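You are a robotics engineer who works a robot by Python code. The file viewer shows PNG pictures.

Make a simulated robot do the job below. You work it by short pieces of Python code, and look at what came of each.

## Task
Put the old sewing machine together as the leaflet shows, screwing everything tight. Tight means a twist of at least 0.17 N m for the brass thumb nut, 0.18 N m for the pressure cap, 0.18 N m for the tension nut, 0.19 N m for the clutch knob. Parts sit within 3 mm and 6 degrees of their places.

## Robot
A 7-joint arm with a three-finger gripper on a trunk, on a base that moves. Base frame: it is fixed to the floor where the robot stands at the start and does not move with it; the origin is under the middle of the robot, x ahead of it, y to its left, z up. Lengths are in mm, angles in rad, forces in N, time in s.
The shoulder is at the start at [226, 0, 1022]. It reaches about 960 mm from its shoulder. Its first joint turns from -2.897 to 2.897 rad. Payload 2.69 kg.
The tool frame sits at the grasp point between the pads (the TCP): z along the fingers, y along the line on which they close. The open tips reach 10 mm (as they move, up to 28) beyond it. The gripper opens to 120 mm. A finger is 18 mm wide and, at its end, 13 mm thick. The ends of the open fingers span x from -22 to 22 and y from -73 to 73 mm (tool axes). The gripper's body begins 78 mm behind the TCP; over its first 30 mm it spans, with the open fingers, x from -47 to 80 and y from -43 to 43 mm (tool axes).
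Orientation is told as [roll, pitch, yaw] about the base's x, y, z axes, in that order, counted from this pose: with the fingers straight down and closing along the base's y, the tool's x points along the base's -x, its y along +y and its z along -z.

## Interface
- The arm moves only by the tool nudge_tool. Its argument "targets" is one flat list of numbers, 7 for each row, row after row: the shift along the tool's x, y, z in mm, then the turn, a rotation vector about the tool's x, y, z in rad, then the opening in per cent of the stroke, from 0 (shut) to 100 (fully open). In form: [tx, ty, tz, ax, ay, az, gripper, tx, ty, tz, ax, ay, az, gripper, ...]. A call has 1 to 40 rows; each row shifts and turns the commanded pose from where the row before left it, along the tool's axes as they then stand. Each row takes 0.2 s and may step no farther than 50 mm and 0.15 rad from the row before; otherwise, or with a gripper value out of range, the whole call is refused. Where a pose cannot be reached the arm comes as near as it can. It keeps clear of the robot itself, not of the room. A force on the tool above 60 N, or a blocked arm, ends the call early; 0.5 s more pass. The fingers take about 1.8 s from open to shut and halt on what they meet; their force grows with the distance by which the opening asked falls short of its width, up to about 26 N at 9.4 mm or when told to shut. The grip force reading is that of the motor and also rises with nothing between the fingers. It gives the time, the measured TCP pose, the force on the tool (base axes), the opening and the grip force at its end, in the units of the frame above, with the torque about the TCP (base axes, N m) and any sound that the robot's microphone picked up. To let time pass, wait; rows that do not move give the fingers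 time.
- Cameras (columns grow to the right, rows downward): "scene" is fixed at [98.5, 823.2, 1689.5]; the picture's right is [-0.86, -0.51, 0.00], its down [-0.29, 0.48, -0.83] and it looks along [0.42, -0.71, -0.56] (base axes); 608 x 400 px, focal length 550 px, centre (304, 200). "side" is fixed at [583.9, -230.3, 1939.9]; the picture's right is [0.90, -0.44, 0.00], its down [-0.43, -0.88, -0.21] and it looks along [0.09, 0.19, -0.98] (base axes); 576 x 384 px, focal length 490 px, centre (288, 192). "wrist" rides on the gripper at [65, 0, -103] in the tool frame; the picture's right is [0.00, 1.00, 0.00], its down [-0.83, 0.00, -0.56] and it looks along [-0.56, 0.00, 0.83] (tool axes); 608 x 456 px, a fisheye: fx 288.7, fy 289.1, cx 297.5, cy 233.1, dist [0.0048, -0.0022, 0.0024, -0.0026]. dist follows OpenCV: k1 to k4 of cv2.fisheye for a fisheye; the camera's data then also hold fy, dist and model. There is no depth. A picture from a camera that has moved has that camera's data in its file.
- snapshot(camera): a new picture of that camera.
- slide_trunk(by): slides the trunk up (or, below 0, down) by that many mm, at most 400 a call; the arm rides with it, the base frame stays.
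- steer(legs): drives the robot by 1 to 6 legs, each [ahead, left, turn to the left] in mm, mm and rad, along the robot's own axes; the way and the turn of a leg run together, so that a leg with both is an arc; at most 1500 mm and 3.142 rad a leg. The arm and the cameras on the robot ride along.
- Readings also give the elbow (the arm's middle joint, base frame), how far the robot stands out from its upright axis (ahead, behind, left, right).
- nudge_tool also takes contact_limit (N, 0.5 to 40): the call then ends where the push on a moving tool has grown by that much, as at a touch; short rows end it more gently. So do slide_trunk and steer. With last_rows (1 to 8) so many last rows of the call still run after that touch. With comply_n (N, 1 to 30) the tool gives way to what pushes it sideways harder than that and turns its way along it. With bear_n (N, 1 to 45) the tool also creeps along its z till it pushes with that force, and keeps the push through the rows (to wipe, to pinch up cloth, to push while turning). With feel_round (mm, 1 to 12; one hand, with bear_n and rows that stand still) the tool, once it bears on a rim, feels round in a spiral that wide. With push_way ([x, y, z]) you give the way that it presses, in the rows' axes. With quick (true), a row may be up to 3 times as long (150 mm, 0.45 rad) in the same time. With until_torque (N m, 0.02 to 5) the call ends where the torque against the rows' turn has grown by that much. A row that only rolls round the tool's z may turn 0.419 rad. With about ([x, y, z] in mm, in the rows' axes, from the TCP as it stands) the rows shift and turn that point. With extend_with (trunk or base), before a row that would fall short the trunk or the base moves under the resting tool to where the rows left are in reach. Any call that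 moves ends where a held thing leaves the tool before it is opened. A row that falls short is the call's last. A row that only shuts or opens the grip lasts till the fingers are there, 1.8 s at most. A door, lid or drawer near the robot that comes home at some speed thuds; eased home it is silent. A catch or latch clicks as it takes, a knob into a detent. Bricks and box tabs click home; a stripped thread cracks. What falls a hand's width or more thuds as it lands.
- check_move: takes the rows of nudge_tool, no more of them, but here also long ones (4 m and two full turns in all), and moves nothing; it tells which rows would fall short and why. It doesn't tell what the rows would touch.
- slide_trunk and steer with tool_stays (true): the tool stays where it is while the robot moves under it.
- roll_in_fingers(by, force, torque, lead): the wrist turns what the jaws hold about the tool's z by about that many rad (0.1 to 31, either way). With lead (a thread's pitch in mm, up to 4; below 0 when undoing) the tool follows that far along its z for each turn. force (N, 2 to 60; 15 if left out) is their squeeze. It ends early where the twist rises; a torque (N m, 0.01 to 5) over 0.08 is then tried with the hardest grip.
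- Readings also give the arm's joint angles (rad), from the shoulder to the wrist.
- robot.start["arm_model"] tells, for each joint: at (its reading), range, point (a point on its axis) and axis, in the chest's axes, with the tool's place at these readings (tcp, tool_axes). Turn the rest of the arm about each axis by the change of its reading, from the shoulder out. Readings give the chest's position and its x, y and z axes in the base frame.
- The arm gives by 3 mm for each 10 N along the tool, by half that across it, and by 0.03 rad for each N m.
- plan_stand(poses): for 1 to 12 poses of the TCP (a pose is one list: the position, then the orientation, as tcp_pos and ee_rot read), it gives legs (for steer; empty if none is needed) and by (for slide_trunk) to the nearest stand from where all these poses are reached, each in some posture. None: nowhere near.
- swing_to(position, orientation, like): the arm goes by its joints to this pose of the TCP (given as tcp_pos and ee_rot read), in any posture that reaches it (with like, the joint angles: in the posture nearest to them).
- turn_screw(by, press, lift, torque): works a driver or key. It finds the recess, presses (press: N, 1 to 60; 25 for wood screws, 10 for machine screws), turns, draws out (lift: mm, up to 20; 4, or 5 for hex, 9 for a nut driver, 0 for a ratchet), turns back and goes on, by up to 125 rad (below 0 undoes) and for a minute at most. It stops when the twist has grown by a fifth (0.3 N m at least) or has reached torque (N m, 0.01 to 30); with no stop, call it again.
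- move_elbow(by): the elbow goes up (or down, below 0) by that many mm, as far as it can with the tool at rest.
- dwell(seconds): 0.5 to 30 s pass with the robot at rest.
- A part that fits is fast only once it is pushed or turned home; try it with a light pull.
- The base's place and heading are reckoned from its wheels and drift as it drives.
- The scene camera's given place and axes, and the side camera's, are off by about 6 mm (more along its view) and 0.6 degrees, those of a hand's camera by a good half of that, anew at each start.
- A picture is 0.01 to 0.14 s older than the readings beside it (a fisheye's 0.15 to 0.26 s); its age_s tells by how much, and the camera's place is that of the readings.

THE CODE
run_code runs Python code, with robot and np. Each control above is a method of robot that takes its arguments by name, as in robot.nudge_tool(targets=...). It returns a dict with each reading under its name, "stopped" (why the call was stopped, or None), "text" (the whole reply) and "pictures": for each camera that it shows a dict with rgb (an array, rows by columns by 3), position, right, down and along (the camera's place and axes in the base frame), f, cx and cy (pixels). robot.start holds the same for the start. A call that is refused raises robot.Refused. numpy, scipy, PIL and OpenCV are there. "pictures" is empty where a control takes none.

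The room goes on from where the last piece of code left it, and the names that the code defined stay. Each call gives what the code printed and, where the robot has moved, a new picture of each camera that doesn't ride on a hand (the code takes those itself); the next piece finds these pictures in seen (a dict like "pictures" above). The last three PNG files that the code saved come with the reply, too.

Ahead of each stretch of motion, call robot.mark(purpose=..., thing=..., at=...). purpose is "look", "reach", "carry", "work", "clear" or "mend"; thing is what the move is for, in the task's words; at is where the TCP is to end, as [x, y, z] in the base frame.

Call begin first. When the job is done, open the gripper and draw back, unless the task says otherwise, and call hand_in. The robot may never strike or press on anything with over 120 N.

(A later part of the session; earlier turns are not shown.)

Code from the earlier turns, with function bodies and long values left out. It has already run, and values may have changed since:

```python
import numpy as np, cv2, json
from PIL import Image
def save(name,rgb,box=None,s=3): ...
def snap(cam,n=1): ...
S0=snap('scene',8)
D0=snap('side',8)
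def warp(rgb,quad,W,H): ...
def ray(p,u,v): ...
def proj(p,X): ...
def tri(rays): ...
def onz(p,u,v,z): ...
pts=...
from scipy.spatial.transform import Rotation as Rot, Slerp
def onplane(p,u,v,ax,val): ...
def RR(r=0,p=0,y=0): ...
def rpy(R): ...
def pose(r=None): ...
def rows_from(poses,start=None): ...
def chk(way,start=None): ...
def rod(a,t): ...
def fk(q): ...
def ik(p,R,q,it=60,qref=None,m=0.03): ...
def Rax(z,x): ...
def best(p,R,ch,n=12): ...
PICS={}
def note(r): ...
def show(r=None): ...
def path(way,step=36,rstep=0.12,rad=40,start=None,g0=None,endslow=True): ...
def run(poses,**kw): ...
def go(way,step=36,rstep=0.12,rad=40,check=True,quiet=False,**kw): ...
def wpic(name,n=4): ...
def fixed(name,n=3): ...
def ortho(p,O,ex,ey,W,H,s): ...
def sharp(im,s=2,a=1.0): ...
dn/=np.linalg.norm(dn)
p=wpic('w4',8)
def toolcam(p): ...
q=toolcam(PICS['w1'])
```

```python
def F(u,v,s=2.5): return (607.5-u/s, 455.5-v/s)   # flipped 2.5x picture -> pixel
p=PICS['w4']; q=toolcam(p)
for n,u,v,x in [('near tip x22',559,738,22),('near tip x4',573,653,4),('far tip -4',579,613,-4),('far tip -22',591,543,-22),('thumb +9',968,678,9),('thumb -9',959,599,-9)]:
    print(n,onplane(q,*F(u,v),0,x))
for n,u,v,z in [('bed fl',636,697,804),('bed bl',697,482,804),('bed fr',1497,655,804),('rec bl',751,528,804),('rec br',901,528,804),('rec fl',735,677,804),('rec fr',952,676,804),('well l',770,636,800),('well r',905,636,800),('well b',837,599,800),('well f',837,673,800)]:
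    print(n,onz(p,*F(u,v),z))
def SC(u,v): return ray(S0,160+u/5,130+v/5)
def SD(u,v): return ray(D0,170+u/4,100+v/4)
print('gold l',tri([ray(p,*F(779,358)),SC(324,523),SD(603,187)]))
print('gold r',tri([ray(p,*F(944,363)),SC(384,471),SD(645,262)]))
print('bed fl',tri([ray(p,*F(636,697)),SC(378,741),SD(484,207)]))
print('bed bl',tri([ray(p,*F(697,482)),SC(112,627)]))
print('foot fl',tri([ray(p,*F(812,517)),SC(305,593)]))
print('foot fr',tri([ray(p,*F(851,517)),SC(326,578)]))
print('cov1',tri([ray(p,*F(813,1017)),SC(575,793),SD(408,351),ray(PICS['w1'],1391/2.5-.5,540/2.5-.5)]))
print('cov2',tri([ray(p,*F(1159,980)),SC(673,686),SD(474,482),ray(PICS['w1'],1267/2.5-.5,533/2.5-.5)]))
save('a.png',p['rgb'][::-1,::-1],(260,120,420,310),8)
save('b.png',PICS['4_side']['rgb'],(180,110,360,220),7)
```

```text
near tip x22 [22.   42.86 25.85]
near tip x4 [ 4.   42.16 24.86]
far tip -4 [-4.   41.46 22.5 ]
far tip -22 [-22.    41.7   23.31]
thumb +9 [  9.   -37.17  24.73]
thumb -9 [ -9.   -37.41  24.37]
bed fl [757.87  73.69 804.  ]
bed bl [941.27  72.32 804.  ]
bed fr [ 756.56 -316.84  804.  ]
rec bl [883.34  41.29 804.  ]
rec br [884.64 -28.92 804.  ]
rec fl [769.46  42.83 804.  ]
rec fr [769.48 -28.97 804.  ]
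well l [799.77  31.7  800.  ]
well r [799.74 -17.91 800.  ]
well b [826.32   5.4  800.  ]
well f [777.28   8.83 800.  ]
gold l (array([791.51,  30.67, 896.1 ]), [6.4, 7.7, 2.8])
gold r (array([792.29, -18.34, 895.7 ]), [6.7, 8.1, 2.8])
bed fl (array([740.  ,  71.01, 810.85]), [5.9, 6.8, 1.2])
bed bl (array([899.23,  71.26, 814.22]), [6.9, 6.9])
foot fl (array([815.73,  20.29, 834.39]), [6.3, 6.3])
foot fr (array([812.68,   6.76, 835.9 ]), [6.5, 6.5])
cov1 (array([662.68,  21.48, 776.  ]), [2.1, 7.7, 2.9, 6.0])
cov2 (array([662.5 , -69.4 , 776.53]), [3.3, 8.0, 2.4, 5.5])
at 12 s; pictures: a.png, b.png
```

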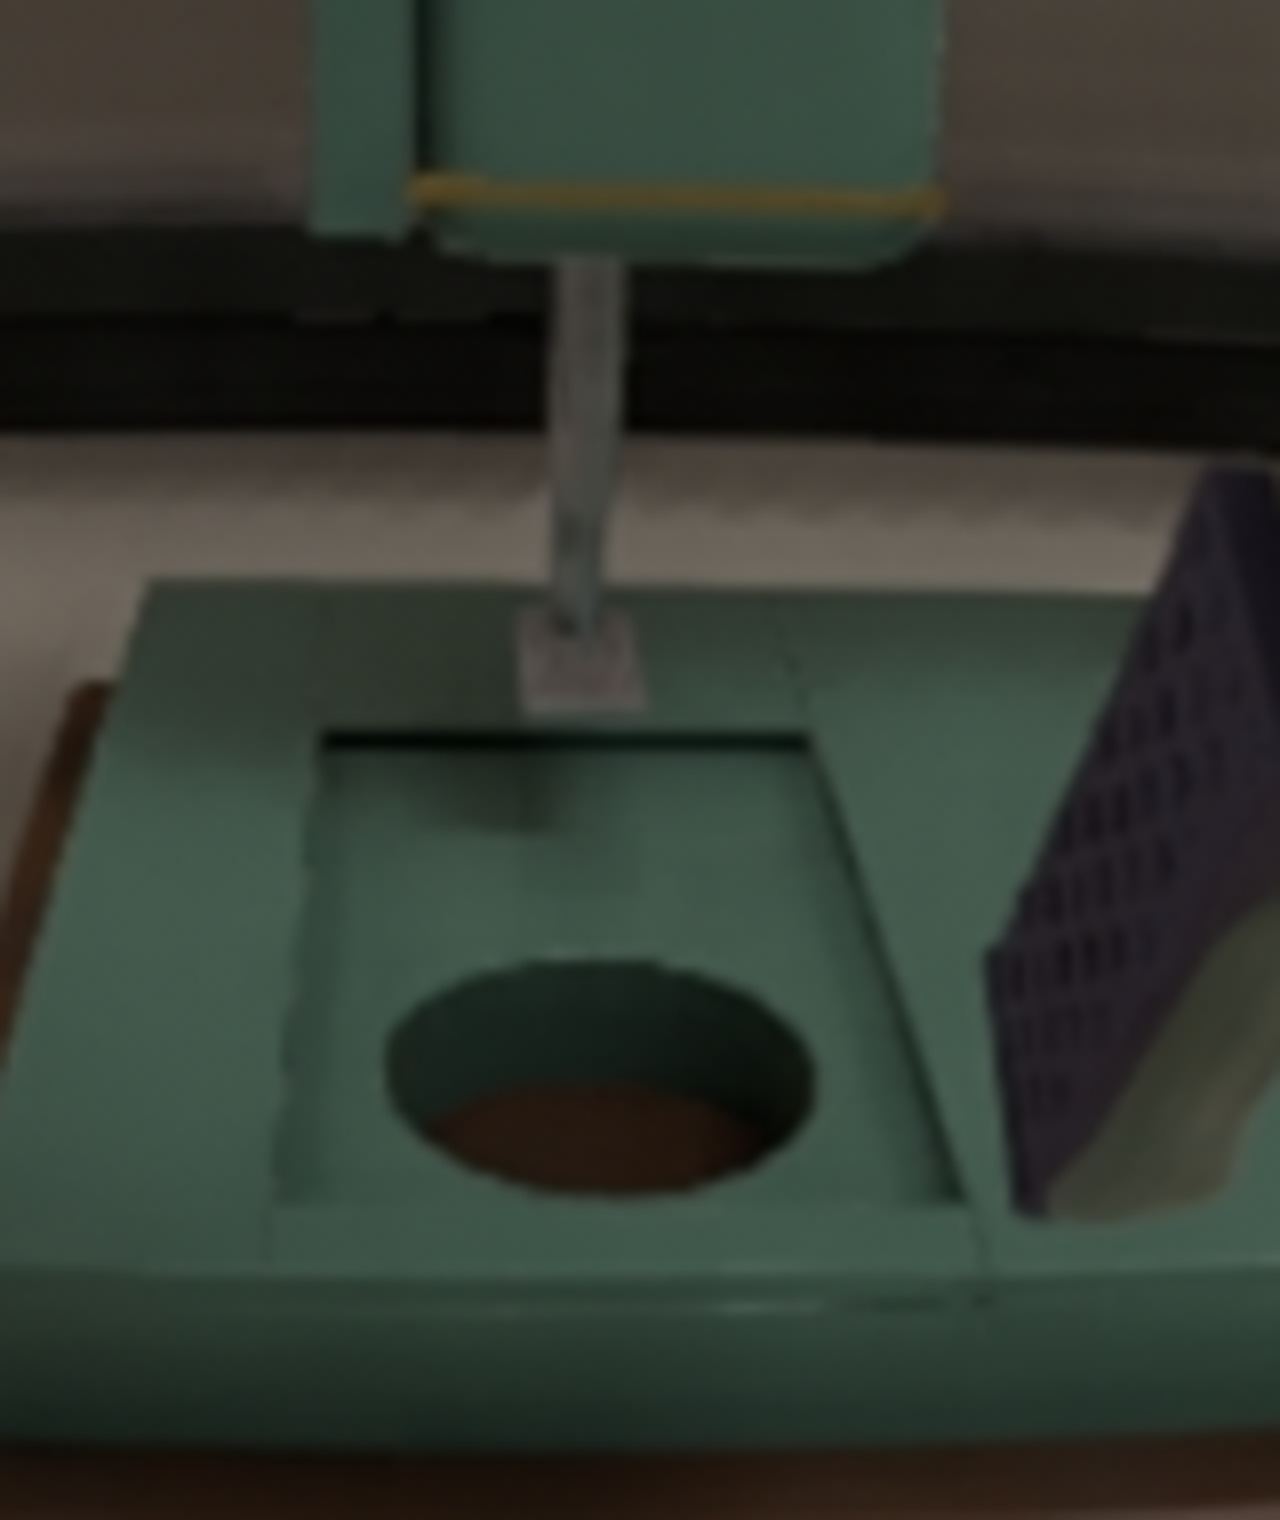

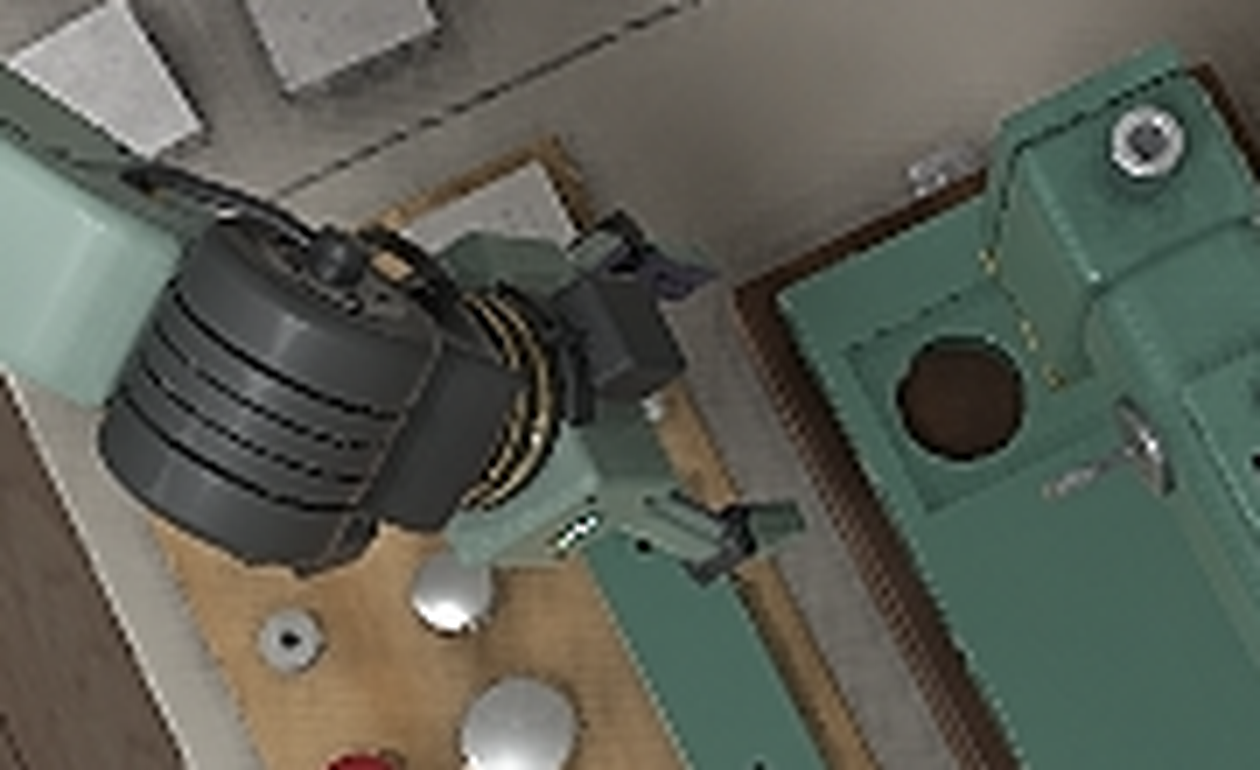

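```python
R=RR(0,-0.38,-0.5)
tip=np.array([531,153,775.])
P=tip-R[:,2]*(28+50)
robot.mark(purpose='reach',thing='brass shuttle race',at=list(P))
go([(P,R,46)])
p=wpic('w5',8); fixed('5'); save('a.png',p['rgb'][::-1,::-1],None,2.5)
save('b.png',PICS['5_scene']['rgb'],(200,180,400,400),6)
q=toolcam(p); print(q['position'],q['right']*1000,q['down']*1000,q['along']*1000)
```

```text
Traceback (most recent call last):
  File "code11", line 6, in <module>
    go([(P,R,46)])
    ~~^^^^^^^^^^^^
  File "code6", line 48, in go
    if 'every row is in reach' not in t: raise RuntimeError(t)
                                         ^^^^^^^^^^^^^^^^^^^^^
RuntimeError: would fall short: row 7, 8 (row 7: joint 7 at its end (1 is at the shoulder); short by 15.0 mm and 0.035 rad; another posture of the arm reaches the last pose; with extend_with the robot looks for a place from which the rows are in reach)
at 12 s; pictures: scene, side
```

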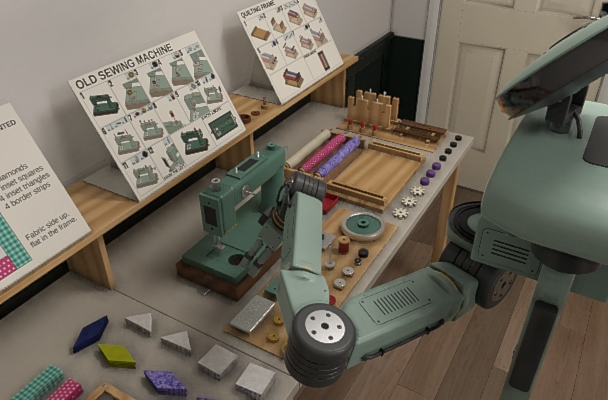

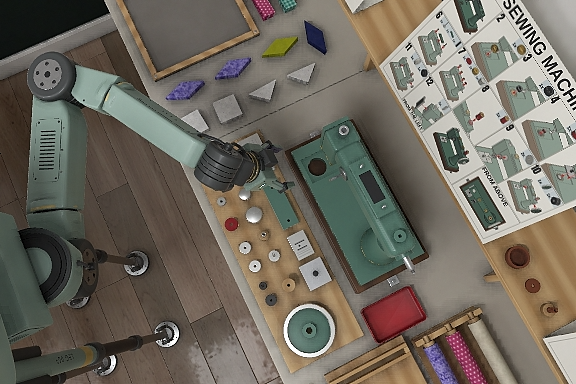

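```python
for nm,xy in [('race',(531,153)),('case',(545,90)),('bob',(536,45))]:
    for yaw in (-0.2,0.0,0.3,0.7,1.0,1.3,1.6):
        R=RR(0,-0.38,yaw); tip=np.array([*xy,770.])
        ps=path([(tip-R[:,2]*28+[0,0,55],R,46),(tip-R[:,2]*28,R,46)])
        print(nm,yaw,robot.check_move(targets=rows_from(ps))['text'][:150])
```

```text
race -0.2 every row is in reach
race 0.0 would fall short: row 6, 7, 9 (row 6: joint 4 at its end (1 is at the shoulder); short by 19.0 mm and 0.0 rad; the last pose is in reach with the trun
race 0.3 would fall short: row 6, 7, 9 (row 6: joint 4 at its end (1 is at the shoulder); short by 35.0 mm and 0.052 rad; the last pose is in reach with the tr
race 0.7 would fall short: row 6, 7, 9 (row 6: joint 4 at its end (1 is at the shoulder); short by 34.0 mm and 0.122 rad; the last pose is in reach with the tr
race 1.0 would fall short: row 9, 10 (row 9: joint 4 at its end (1 is at the shoulder); short by 12.0 mm and 0.052 rad; the last pose is in reach with the trun
race 1.3 every row is in reach
race 1.6 every row is in reach
case -0.2 would fall short: row 5, 6, 8 (row 5: joint 4 at its end (1 is at the shoulder); short by 20.0 mm and 0.017 rad; the last pose is in reach with the tr
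case 0.0 would fall short: row 5, 6, 8 (row 5: joint 4 at its end (1 is at the shoulder); short by 30.0 mm and 0.017 rad; the last pose is in reach with the tr
case 0.3 would fall short: row 5, 6, 8 (row 5: joint 4 at its end (1 is at the shoulder); short by 34.0 mm and 0.07 rad; the last pose is in reach with the tru
case 0.7 would fall short: row 6, 7, 9 (row 6: joint 4 at its end (1 is at the shoulder); short by 26.0 mm and 0.105 rad; the last pose is in reach with the tr
case 1.0 would fall short: row 10 (row 10: joint 4 at its end (1 is at the shoulder); short by 12.0 mm and 0.017 rad; the last pose is in reach with the trunk 
case 1.3 every row is in reach
case 1.6 every row is in reach
bob -0.2 would fall short: row 4, 5, 6, 8 (row 4: joint 4 at its end (1 is at the shoulder); short by 11.0 mm and 0.017 rad; the last pose is in reach with the
bob 0.0 would fall short: row 4, 5, 6, 8 (row 4: joint 4 at its end (1 is at the shoulder); short by 13.0 mm and 0.0 rad; the last pose is in reach with the t
bob 0.3 would fall short: row 4, 5, 6, 8 (row 4: joint 4 at its end (1 is at the shoulder); short by 15.0 mm and 0.017 rad; the last pose is in reach with the
bob 0.7 would fall short: row 5, 6, 7, 9 (row 5: joint 4 at its end (1 is at the shoulder); short by 11.0 mm and 0.035 rad; the last pose is in reach with the
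bob 1.0 would fall short: row 9, 10 (row 9: joint 4 at its end (1 is at the shoulder); short by 11.0 mm and 0.052 rad; the last pose is in reach with the trun
bob 1.3 every row is in reach
bob 1.6 every row is in reach
at 12 s; pictures: scene, side
```

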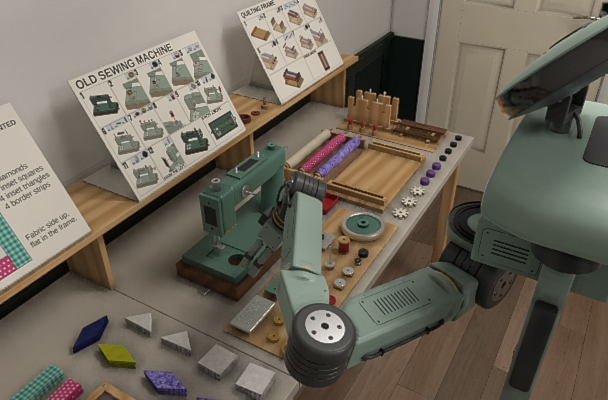

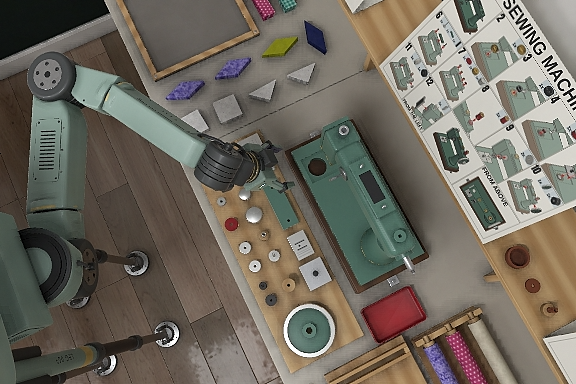

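```python
R=RR(0,-0.38,1.5)
tip=np.array([531,153,775.])
P=tip-R[:,2]*28+[0,0,45]
robot.mark(purpose='reach',thing='brass shuttle race',at=list(P))
go([((600,85,885),RR(0,-0.25,0.8),52)])
p=wpic('w5',8); fixed('5'); save('a.png',p['rgb'][::-1,::-1],None,2.5)
q=toolcam(p); print(q['position'],q['right']*1000,q['down']*1000,q['along']*1000)
go([(P,R,44)])
p=wpic('w6',8); fixed('6'); save('b.png',p['rgb'][::-1,::-1],None,2.5)
save('c.png',PICS['6_scene']['rgb'],(200,180,400,400),6)
q=toolcam(p); print(q['position'],q['right']*1000,q['down']*1000,q['along']*1000)
```

```text
t 14.2 tcp [600.4, 84.6, 882.7] rot [0.0, -0.25, 0.799] F [0.2, 0.3, 0.3] T [0.03, 0.0, -0.03] w 62.0 gf 0.0 stop None
   q [-1.314, 1.703, 1.344, 2.334, 1.56, 1.705, 1.323] elb [348.0, 335.0, 1077.1] chest [126.2, -0.4, 1021.0]
    ["joints allow a turn about the tool's z of: [1.571, -4.189]"]
   err [ 0.4 -0.4 -2.3] [ 0.  0. -1.]
[  65.55    2.41 -103.02] [   5.55 1000.01    0.13] [-830.45    4.65 -557.17] [-557.12    3.02  830.45]
t 16.1 tcp [530.3, 142.1, 844.4] rot [-0.001, -0.373, 1.5] F [0.0, -0.8, 0.4] T [0.01, 0.01, 0.0] w 53.8 gf 0.1 stop None
   q [-1.44, 1.798, 1.508, 2.466, 1.597, 1.737, 0.627] elb [304.3, 342.7, 1109.4] chest [125.9, -0.4, 1023.1]
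    ["joints allow a turn about the tool's z of: [2.269, -3.665]"]
   err [ 0.03 -0.54 -1.6 ] [-7.05 -0.43 -0.37]
[  63.3     1.02 -101.45] [   4.48 1000.04    0.15] [-831.52    3.81 -555.48] [-555.43    2.46  831.48]
at 16 s; pictures: scene, side, a.png, b.png, c.png
```

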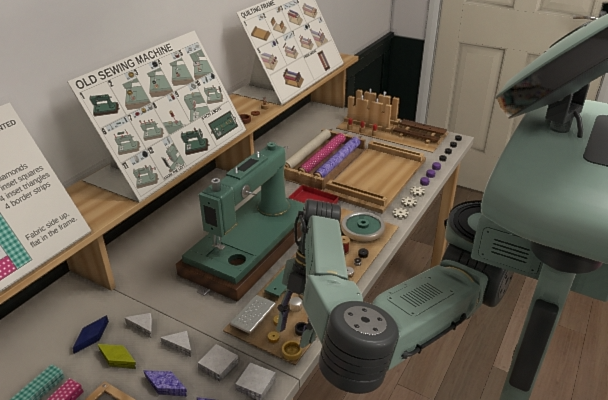

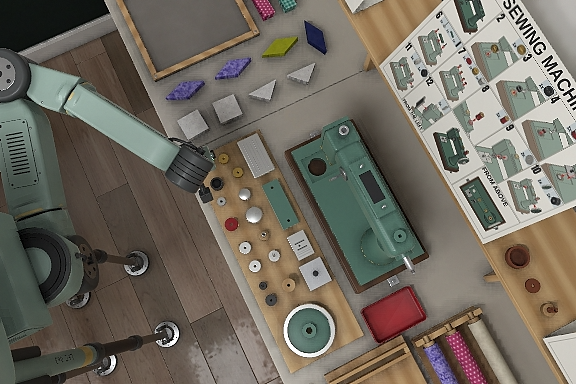

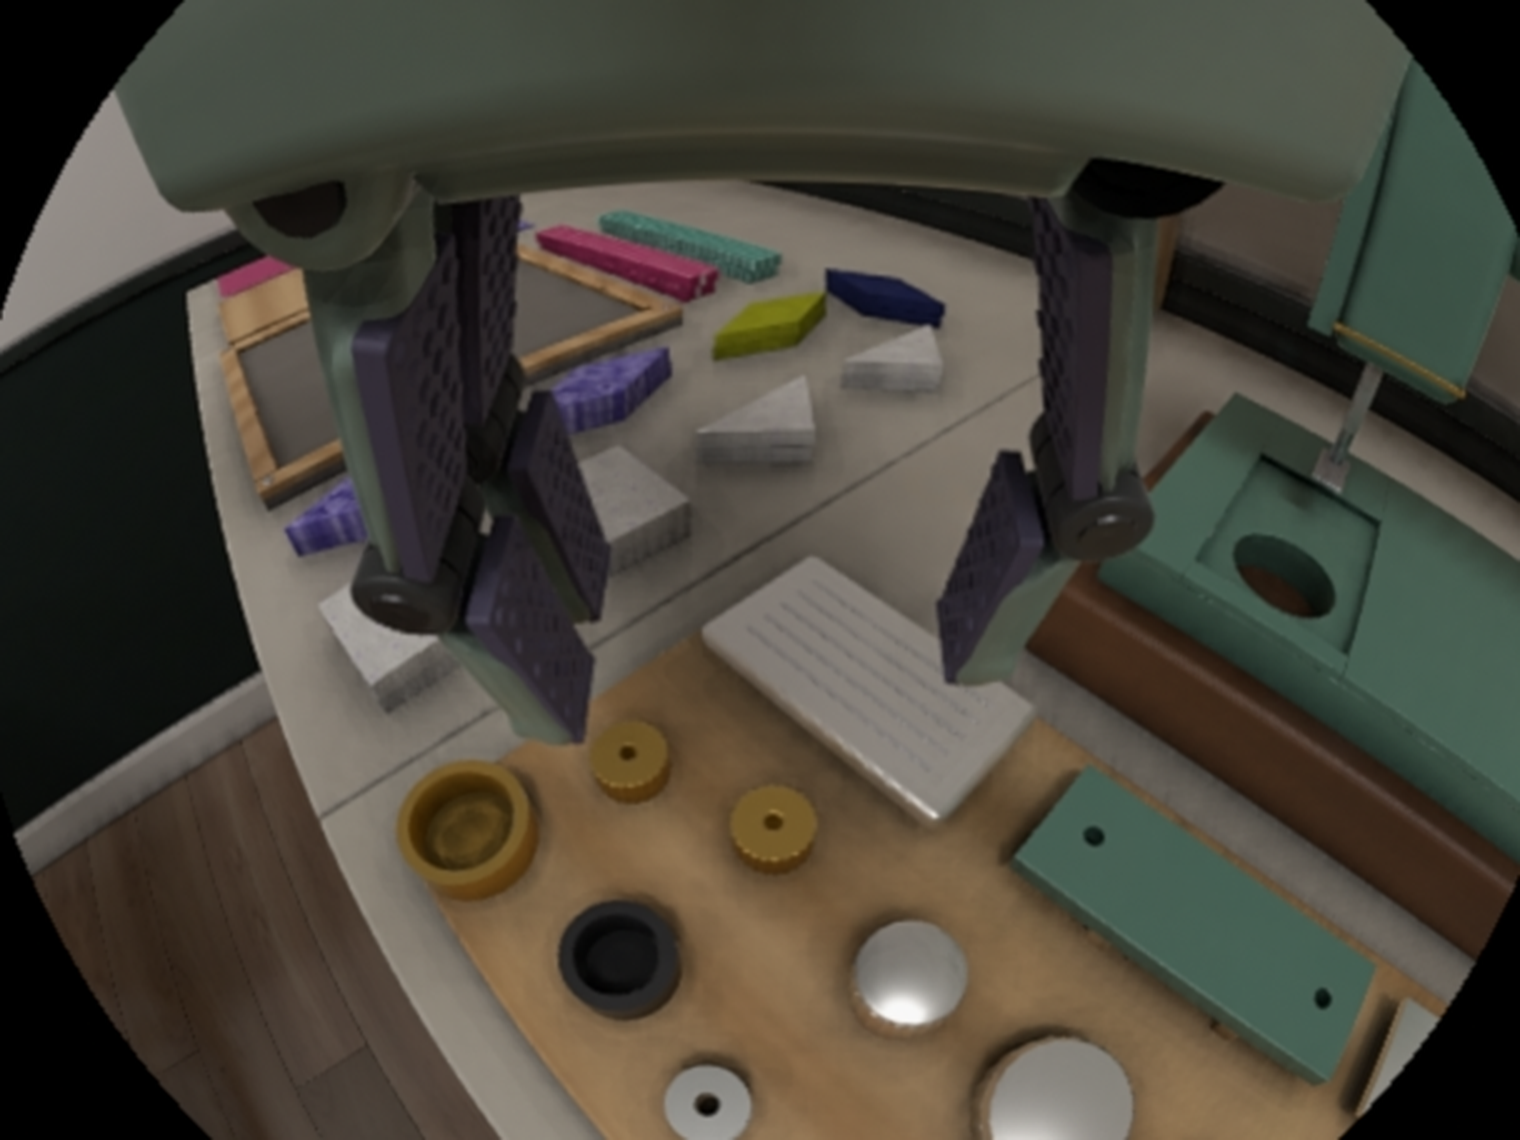

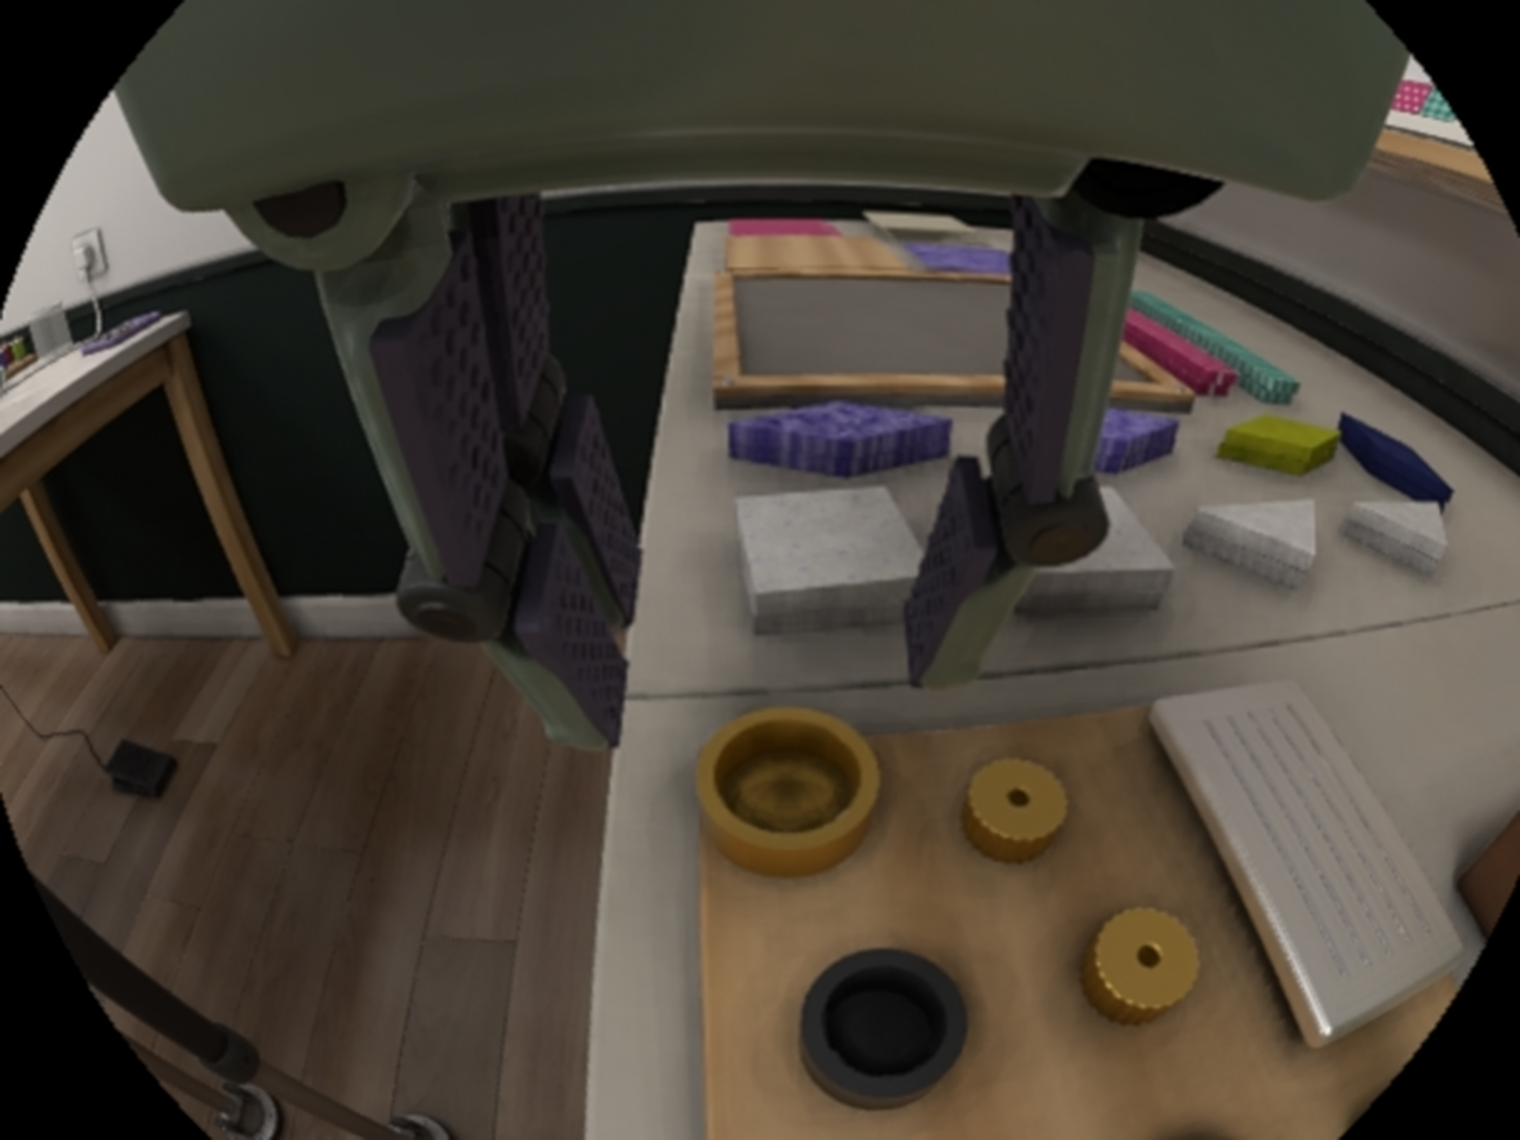

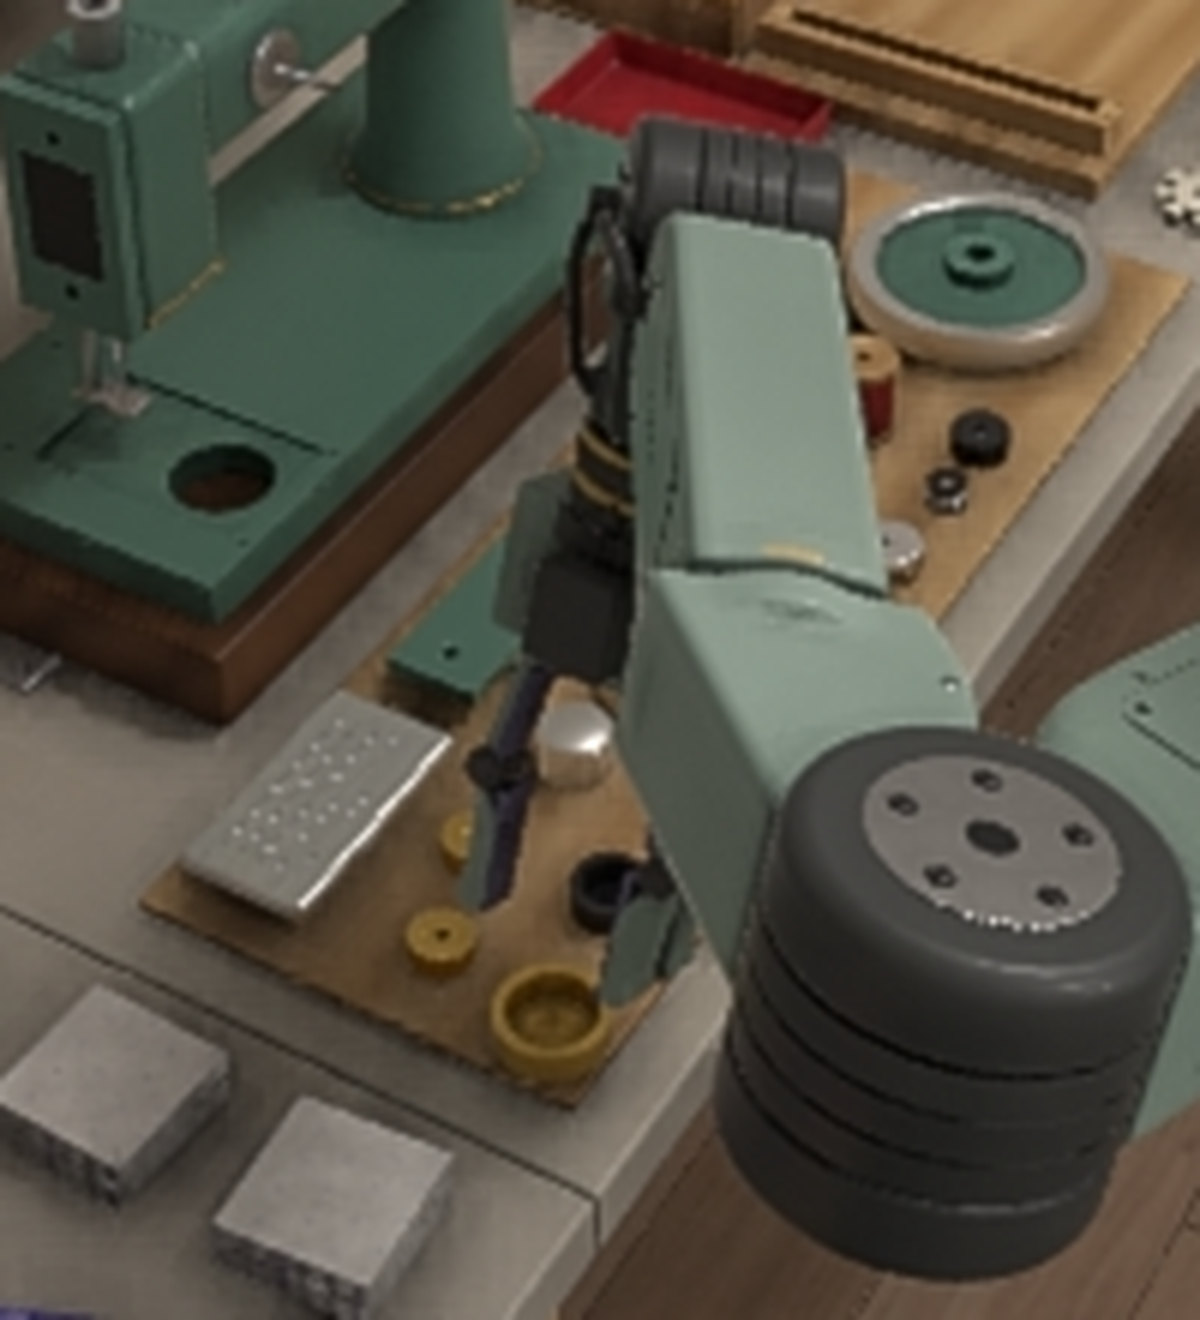

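```python
from scipy.optimize import least_squares
from scipy.ndimage import map_coordinates
def N(u,v,s=2.5,x0=0,y0=0): return (x0+u/s-.5,y0+v/s-.5)
OB={}
def add(pic,d,fn):
    for k,uv in d.items(): OB.setdefault(k,{})[pic]=np.array(fn(*uv))
add('0_scene',{k:v[0] for k,v in pts.items() if k[:2]!='fp' and k[:4]!='base'},lambda u,v:(160+u/5,130+v/5))
add('0_side',{k:v[1] for k,v in pts.items() if k[:2]!='fp' and k[:4]!='base'},lambda u,v:(170+u/4,100+v/4))
add('0_scene',{'goldl':(324,523),'goldr':(384,471),'bedbl':(112,627),'tnut':(1016,609),'tspr':(988,652),'nhole':(744,622),'recfr':(470,629)},lambda u,v:(160+u/5,130+v/5))
add('0_side',{'nhole':(518,583),'boardc3':(774,943)},lambda u,v:(170+u/4,100+v/4))
add('w1',{'wheel':(652,321),'spool':(1035,357),'tnut':(986,171),'tspr':(1097,182),'disc2':(1218,219),'disc1':(1318,243),'felt':(1420,267),'bobbin':(1485,302),'nutB':(1492,442),'coverh2':(1267,533),'coverh1':(1391,540),'slideknob':(973,531),'boardc2':(451,84),'boardc3':(508,582),'clutch':(1377,393),'cap':(1454,420)},N)
add('w0',{'wheel':(717,656),'spool':(836,661),'boardc2':(646,573),'boardc3':(634,698),'tnut':(831,600)},lambda u,v:N(u,v,2))
add('w4',{'coverh1':(813,1017),'coverh2':(1159,980),'nhole':(1337,948),'slideknob':(1484,863),'bedc':(636,697),'bedbl':(697,482),'recbl':(751,528),'recbr':(901,528),'recfr':(952,676),'goldl':(779,358),'goldr':(944,363),'cv1':(754,947),'cv2':(1183,914),'cv3':(1228,1036),'cv4':(748,1096),'well':(837,635)},F)
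add('w5',{'nutA':(627,752),'nutB':(773,822),'bobbin':(707,1104),'coverh1':(1094,835),'coverh2':(1323,998),'recbl':(1261,456),'recbr':(1380,520),'recfr':(1348,652),'bedbl':(1236,394),'goldl':(1334,326),'goldr':(1464,395),'cv1':(1087,768),'cv2':(1375,969),'cv3':(1327,1077),'cv4':(1014,856),'race':(465,818),'case':(619,953),'well':(1284,574),'cap':(912,972)},F)
add('w6',{'nutA':(1018,797),'nutB':(1149,956),'race':(789,773),'case':(883,1017)},F)
add('w2',{'leafBL':(62,817),'leafBR':(1168,925)},F); add('w3',{'leafBL':(412,1112),'leafTL':(476,245),'leafTR':(1424,323)},F)
add('0_scene',{'leafBL':(475,1096),'leafBR':(1116,660),'leafTL':(47,370),'leafTR':(808,63)},lambda u,v:(60+u/6,20+v/6))
add('0_side',{'leafBL':(55,395),'leafBR':(680,1465)},lambda u,v:(370+u/6,v/6))
def camR(p):
    M=np.c_[p['right'],p['down'],p['along']]; U,_,Vt=np.linalg.svd(M); return U@Vt
def adj(p,m,d=None):
    """m: correction in the camera's own axes; d: correction in base axes about the camera"""
    R=camR(p); pos=p['position']+R@m[:3]; R=R@Rot.from_rotvec(m[3:]/1000).as_matrix()
    if d is not None: pos=pos+d[:3]; R=Rot.from_rotvec(d[3:]/1000).as_matrix()@R
    q=dict(p); q.update(position=pos,right=R[:,0],down=R[:,1],along=R[:,2]); return q
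wn=['w0','w1','w2','w3','w4','w5','w6']
names=[k for k,v in OB.items() if len(v)>1]
X0=np.array([tri([ray(PICS[c],*uv) for c,uv in OB[k].items()])[0] for k in names])
def unpack(x):
    cams={'0_scene':adj(S0,x[6:12]),'0_side':adj(D0,x[12:18])}
    for i,w in enumerate(wn): cams[w]=adj(PICS[w],x[:6],x[18+6*i:24+6*i])
    return cams,x[18+6*len(wn):].reshape(-1,3)
def res(x,det=False):
    cams,X=unpack(x); r=[];lab=[]
    for k,Xk in zip(names,X):
        for c,uv in OB[k].items(): r.append((proj(cams[c],Xk)-uv)/.4); lab.append((k,c))
    if det: return lab,np.array(r)*.4
    return np.r_[np.ravel(r),x[:3]/3,x[3:6]/6,x[6:9]/7,x[9:12]/10,x[12:15]/7,x[15:18]/10,(x[18:18+6*len(wn)].reshape(-1,6)/[.4,.4,.4,1.2,1.2,1.2]).ravel()]
s=least_squares(res,np.r_[np.zeros(18+6*len(wn)),X0.ravel()],loss='soft_l1',f_scale=2)
x=s.x; sd=np.sqrt(np.diag(np.linalg.inv(s.jac.T@s.jac)))
print('mount',x[:6],sd[:6]);print('scene',x[6:12]);print('side',x[12:18]);print(x[18:18+6*len(wn)].reshape(-1,6))
cams,X=unpack(x); PT=dict(zip(names,X))
for k in names: print(k,PT[k])
lab,r=res(x,True); print('rms',r.std()); print([(l,e) for l,e in zip(lab,r) if np.abs(e).max()>.9])
BA0=x
```

```text
mount [-1.02 -1.04  0.76 -2.74  8.34 -3.14] [0.62 1.29 1.05 2.13 1.53 1.63]
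scene [ 2.17 -0.61  2.48  8.43 -2.72  7.81]
side [-0.37  2.48 -1.92  3.17 -1.93  1.16]
[[-0.01  0.16  0.06  0.62 -0.49  0.1 ]
 [-0.33 -0.31 -0.13 -0.4   0.91  0.39]
 [ 0.49  0.02 -0.16 -0.57 -0.46 -0.23]
 [-0.34  0.09  0.03  0.34  0.46  0.37]
 [-0.15  0.05  1.12  0.18 -0.79 -1.23]
 [ 0.56  0.34 -0.31 -0.06  0.    1.15]
 [-0.09 -0.35 -0.17 -0.21  0.33 -0.3 ]]
race [533.06 152.34 778.42]
case [545.93  89.83 779.57]
bobbin [536.91  44.92 777.88]
felt [534.98 -15.68 779.02]
disc1 [541.07 -81.48 779.25]
disc2 [ 543.43 -131.07  778.99]
nutA [586.91 140.8  776.6 ]
nutB [603.75  93.02 777.46]
cap [595.1   34.15 785.62]
clutch [594.37 -21.14 776.97]
pspring [594.06 -75.73 801.59]
spool [ 594.45 -206.22  806.73]
wheel [ 591.54 -316.96  793.78]
slideknob [ 663.05 -209.74  789.53]
coverh1 [661.35  20.25 783.64]
coverh2 [661.84 -69.67 782.94]
well [777.92  10.38 816.32]
pbush [ 820.63    6.72 1031.45]
stud1 [ 819.91  -70.71 1026.1 ]
stud2 [ 820.39 -160.71 1025.72]
spoolhole [ 820.84 -222.81 1019.38]
boardc1 [700.1  174.13 763.18]
boardc2 [ 512.89 -383.65  765.89]
bedc [738.5   69.33 820.16]
bedc2 [ 738.83 -278.78  819.83]
tstud [760.29 -59.88 973.47]
tdisc [791.58 -60.96 973.47]
goldl [791.69  29.87 902.95]
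goldr [793.62 -20.1  902.56]
bedbl [902.33  69.14 820.59]
tnut [ 542.86 -217.61  777.33]
tspr [ 540.46 -179.64  777.52]
nhole [ 658.74 -134.87  779.17]
recfr [749.21 -21.57 820.94]
boardc3 [ 699.48 -383.98  767.54]
recbl [853.36  41.47 818.74]
recbr [852.27 -21.22 820.46]
cv1 [689.72  35.15 770.81]
cv2 [682.87 -86.23 780.41]
cv3 [639.7  -81.41 785.56]
cv4 [640.87  34.92 781.98]
leafBL [966.71 112.88 985.42]
leafBR [ 966.24 -309.54  986.56]
leafTL [1114.89  112.56 1246.7 ]
leafTR [1118.46 -311.41 1246.77]
rms 0.24815584987364583
[(('recfr', 'w5'), array([ 0.22, -1.18])), (('leafBL', '0_scene'), array([-0.14, -0.93]))]
at 16 s; pictures: none, as the robot has not moved
```

```python
CAL={'m':BA0[:6].copy(),'scene':BA0[6:12].copy(),'side':BA0[12:18].copy(),'d':{w:BA0[18+6*i:24+6*i].copy() for i,w in enumerate(wn)}}
def cam(k):
    p=PICS[k]
    if k.endswith('_scene') or k.endswith('_side'):
        q=adj(p,CAL[k.split('_')[-1]]); q['cx']=p['cx']-.5; q['cy']=p['cy']-.5; return q
    return adj(p,CAL['m'],CAL['d'].get(k))
def basis(a):
    a=np.array(a,float);a/=np.linalg.norm(a); u=np.cross([0,1,0],a) if abs(a[1])<.9 else np.cross(a,[0,0,1]); u/=np.linalg.norm(u); return u,np.cross(a,u)
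def cpts(c,r,ax,ph):
    u,v=basis(ax); return np.asarray(c)+r*(np.cos(ph)[:,None]*u+np.sin(ph)[:,None]*v)
def edges(p,uv,n,win=2.0,thr=4.):
    t=np.arange(-win-.75,win+.76,.25); tg=np.c_[-n[:,1],n[:,0]]
    prof=0
    for o in (-.6,0,.6):
        xy=uv[:,None,:]+t[None,:,None]*n[:,None,:]+o*tg[:,None,:]
        prof=prof+np.stack([map_coordinates(p['rgb'][...,c],[xy[...,1],xy[...,0]],order=1,mode='nearest') for c in range(3)],-1)/3
    g=np.linalg.norm(prof[:,4:]-prof[:,:-4],axis=2); tt=t[2:-2]
    i=np.argmax(g*np.exp(-.5*(tt/(win*1.2))**2),1); ok=(i>0)&(i<len(tt)-1); off=np.zeros(len(uv)); gm=g[np.arange(len(uv)),i]
    for j in np.where(ok)[0]:
        k=i[j]
        while 0<k<len(tt)-1 and max(g[j,k-1],g[j,k+1])>g[j,k]: k+=1 if g[j,k+1]>g[j,k-1] else -1
        if k in (0,len(tt)-1): ok[j]=False; continue
        lo=max(k-3,0);hi=min(k+4,len(tt)); w=np.maximum(g[j,lo:hi]-.7*g[j,k],0); off[j]=(w@tt[lo:hi])/w.sum()
    ok&=(gm>thr)&(uv[:,0]>3)&(uv[:,1]>3)&(uv[:,0]<p['rgb'].shape[1]-4)&(uv[:,1]<p['rgb'].shape[0]-4)
    return uv+off[:,None]*n,ok,gm
def meas(p,c,r,ax=(0,0,1),win=2.0,arc=None,thr=4.):
    ph=np.linspace(0,2*np.pi,24,endpoint=False); uv=proj(p,cpts(c,r,ax,ph)); per=np.linalg.norm(np.diff(uv,axis=0),axis=1).sum()
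    ph=np.linspace(0,2*np.pi,int(np.clip(per/2,12,90)),endpoint=False)
    if arc is not None:   # arc: (centre angle from the side nearest the camera, half width) in degrees, or a list of them
        u,v=basis(ax); dd=p['position']-c; a0=np.arctan2(dd@v,dd@u); keep=np.zeros(len(ph),bool)
        for a in (arc if isinstance(arc,list) else [arc]): keep|=np.abs((ph-a0-np.radians(a[0])+np.pi)%(2*np.pi)-np.pi)<=np.radians(a[1])
        ph=ph[keep]
    uv=proj(p,cpts(c,r,ax,ph)); tg=proj(p,cpts(c,r,ax,ph+1e-3))-uv; tg/=np.linalg.norm(tg,axis=1)[:,None]; n=np.c_[tg[:,1],-tg[:,0]]
    e,ok,gm=edges(p,uv,n,win,thr); return ph[ok],e[ok],n[ok]
def view(name,p,ctr,half=60,s=6,circles=(),lines=(),dots=(),flip=True,gain=1.,ret=False):
    uv=proj(p,ctr) if len(ctr)==3 else ctr; hx,hy=(half,half) if np.isscalar(half) else half
    x0=int(round(uv[0]-hx));y0=int(round(uv[1]-hy))
    im=Image.fromarray(np.clip(255*(np.asarray(p['rgb'])/255.)**(1/gain),0,255).astype(np.uint8)).crop((x0,y0,x0+2*hx,y0+2*hy)).resize((2*hx*s,2*hy*s),Image.BICUBIC)
    im=np.array(im); f=lambda q:((np.atleast_2d(q)-[x0,y0]+.5)*s-.5)
    for c in circles:
        q=f(proj(p,cpts(c[0],c[1],c[2] if len(c)>2 else (0,0,1),np.linspace(0,2*np.pi,48,endpoint=False))))
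        for a in q: cv2.circle(im,(int(round(a[0])),int(round(a[1]))),1,(0,255,255),-1)
    for L in lines:
        L=np.array(L,float); D=np.vstack([np.linspace(a,b,14) for a,b in zip(L,L[1:])])
        for a in f(proj(p,D)): cv2.circle(im,(int(round(a[0])),int(round(a[1]))),1,(255,255,0),-1)
    for d in dots:
        for a in f(d): cv2.circle(im,(int(round(a[0])),int(round(a[1]))),1,(255,0,255),-1)
    if flip and p.get('model')=='fisheye': im=im[::-1,::-1]
    VW[name]=(x0,y0,hx,hy,s,flip and p.get('model')=='fisheye')
    if ret: return im
    Image.fromarray(im).save(name)
VW={}
def px(name,u,v):
    x0,y0,hx,hy,s,fl=VW[name]
    if fl: u=2*hx*s-u; v=2*hy*s-v
    return (x0+u/s-.5,y0+v/s-.5)
def tile(name,ims,cols):
    h=max(i.shape[0] for i in ims);w=max(i.shape[1] for i in ims); rows=-(-len(ims)//cols); out=np.zeros((rows*h,cols*w,3),np.uint8)
    for k,i in enumerate(ims): out[k//cols*h:k//cols*h+i.shape[0],k%cols*w:k%cols*w+i.shape[1]]=i
    Image.fromarray(out).save(name)
CI={}
def C(n,c,r,ax=(0,0,1)): CI[n]={'c':np.array(c,float),'r':float(r),'ax':np.array(ax,float)}
C('race_o',PT['race'],20.5);C('race_i',PT['race'],16.5);C('case_o',PT['case'],15.5);C('bob_o',PT['bobbin'],10.5);C('bob_h',PT['bobbin'],3)
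C('nutA_h',PT['nutA'],2.5);C('nutB_h',PT['nutB'],2.5);C('nutA_o',PT['nutA'],12);C('nutB_o',PT['nutB'],12);C('cov1',PT['coverh1'],3);C('cov2',PT['coverh2'],3);C('well',PT['well'],21.5)
C('hub_h',PT['wheel'],7);C('hub_o',PT['wheel'],16);C('spool_o',PT['spool'],15);C('spool_h',PT['spool'],3.3);C('disc1',PT['disc1'],15);C('disc2',PT['disc2'],15);C('felt',PT['felt'],15.5);C('tnut',PT['tnut'],14.5);C('tspr',PT['tspr'],10)
al=[(v['c'],v['r'],v['ax']) for v in CI.values()]
view('a.png',cam('w5'),(330,130),(190,125),4,al,gain=1.3)
view('b.png',cam('w1'),(420,120),(188,90),4,al,gain=1.3,flip=False)
view('c.png',cam('w6'),(230,100),(110,95),6,al,gain=1.3)
```

```text
at 16 s; pictures: a.png, b.png, c.png
```

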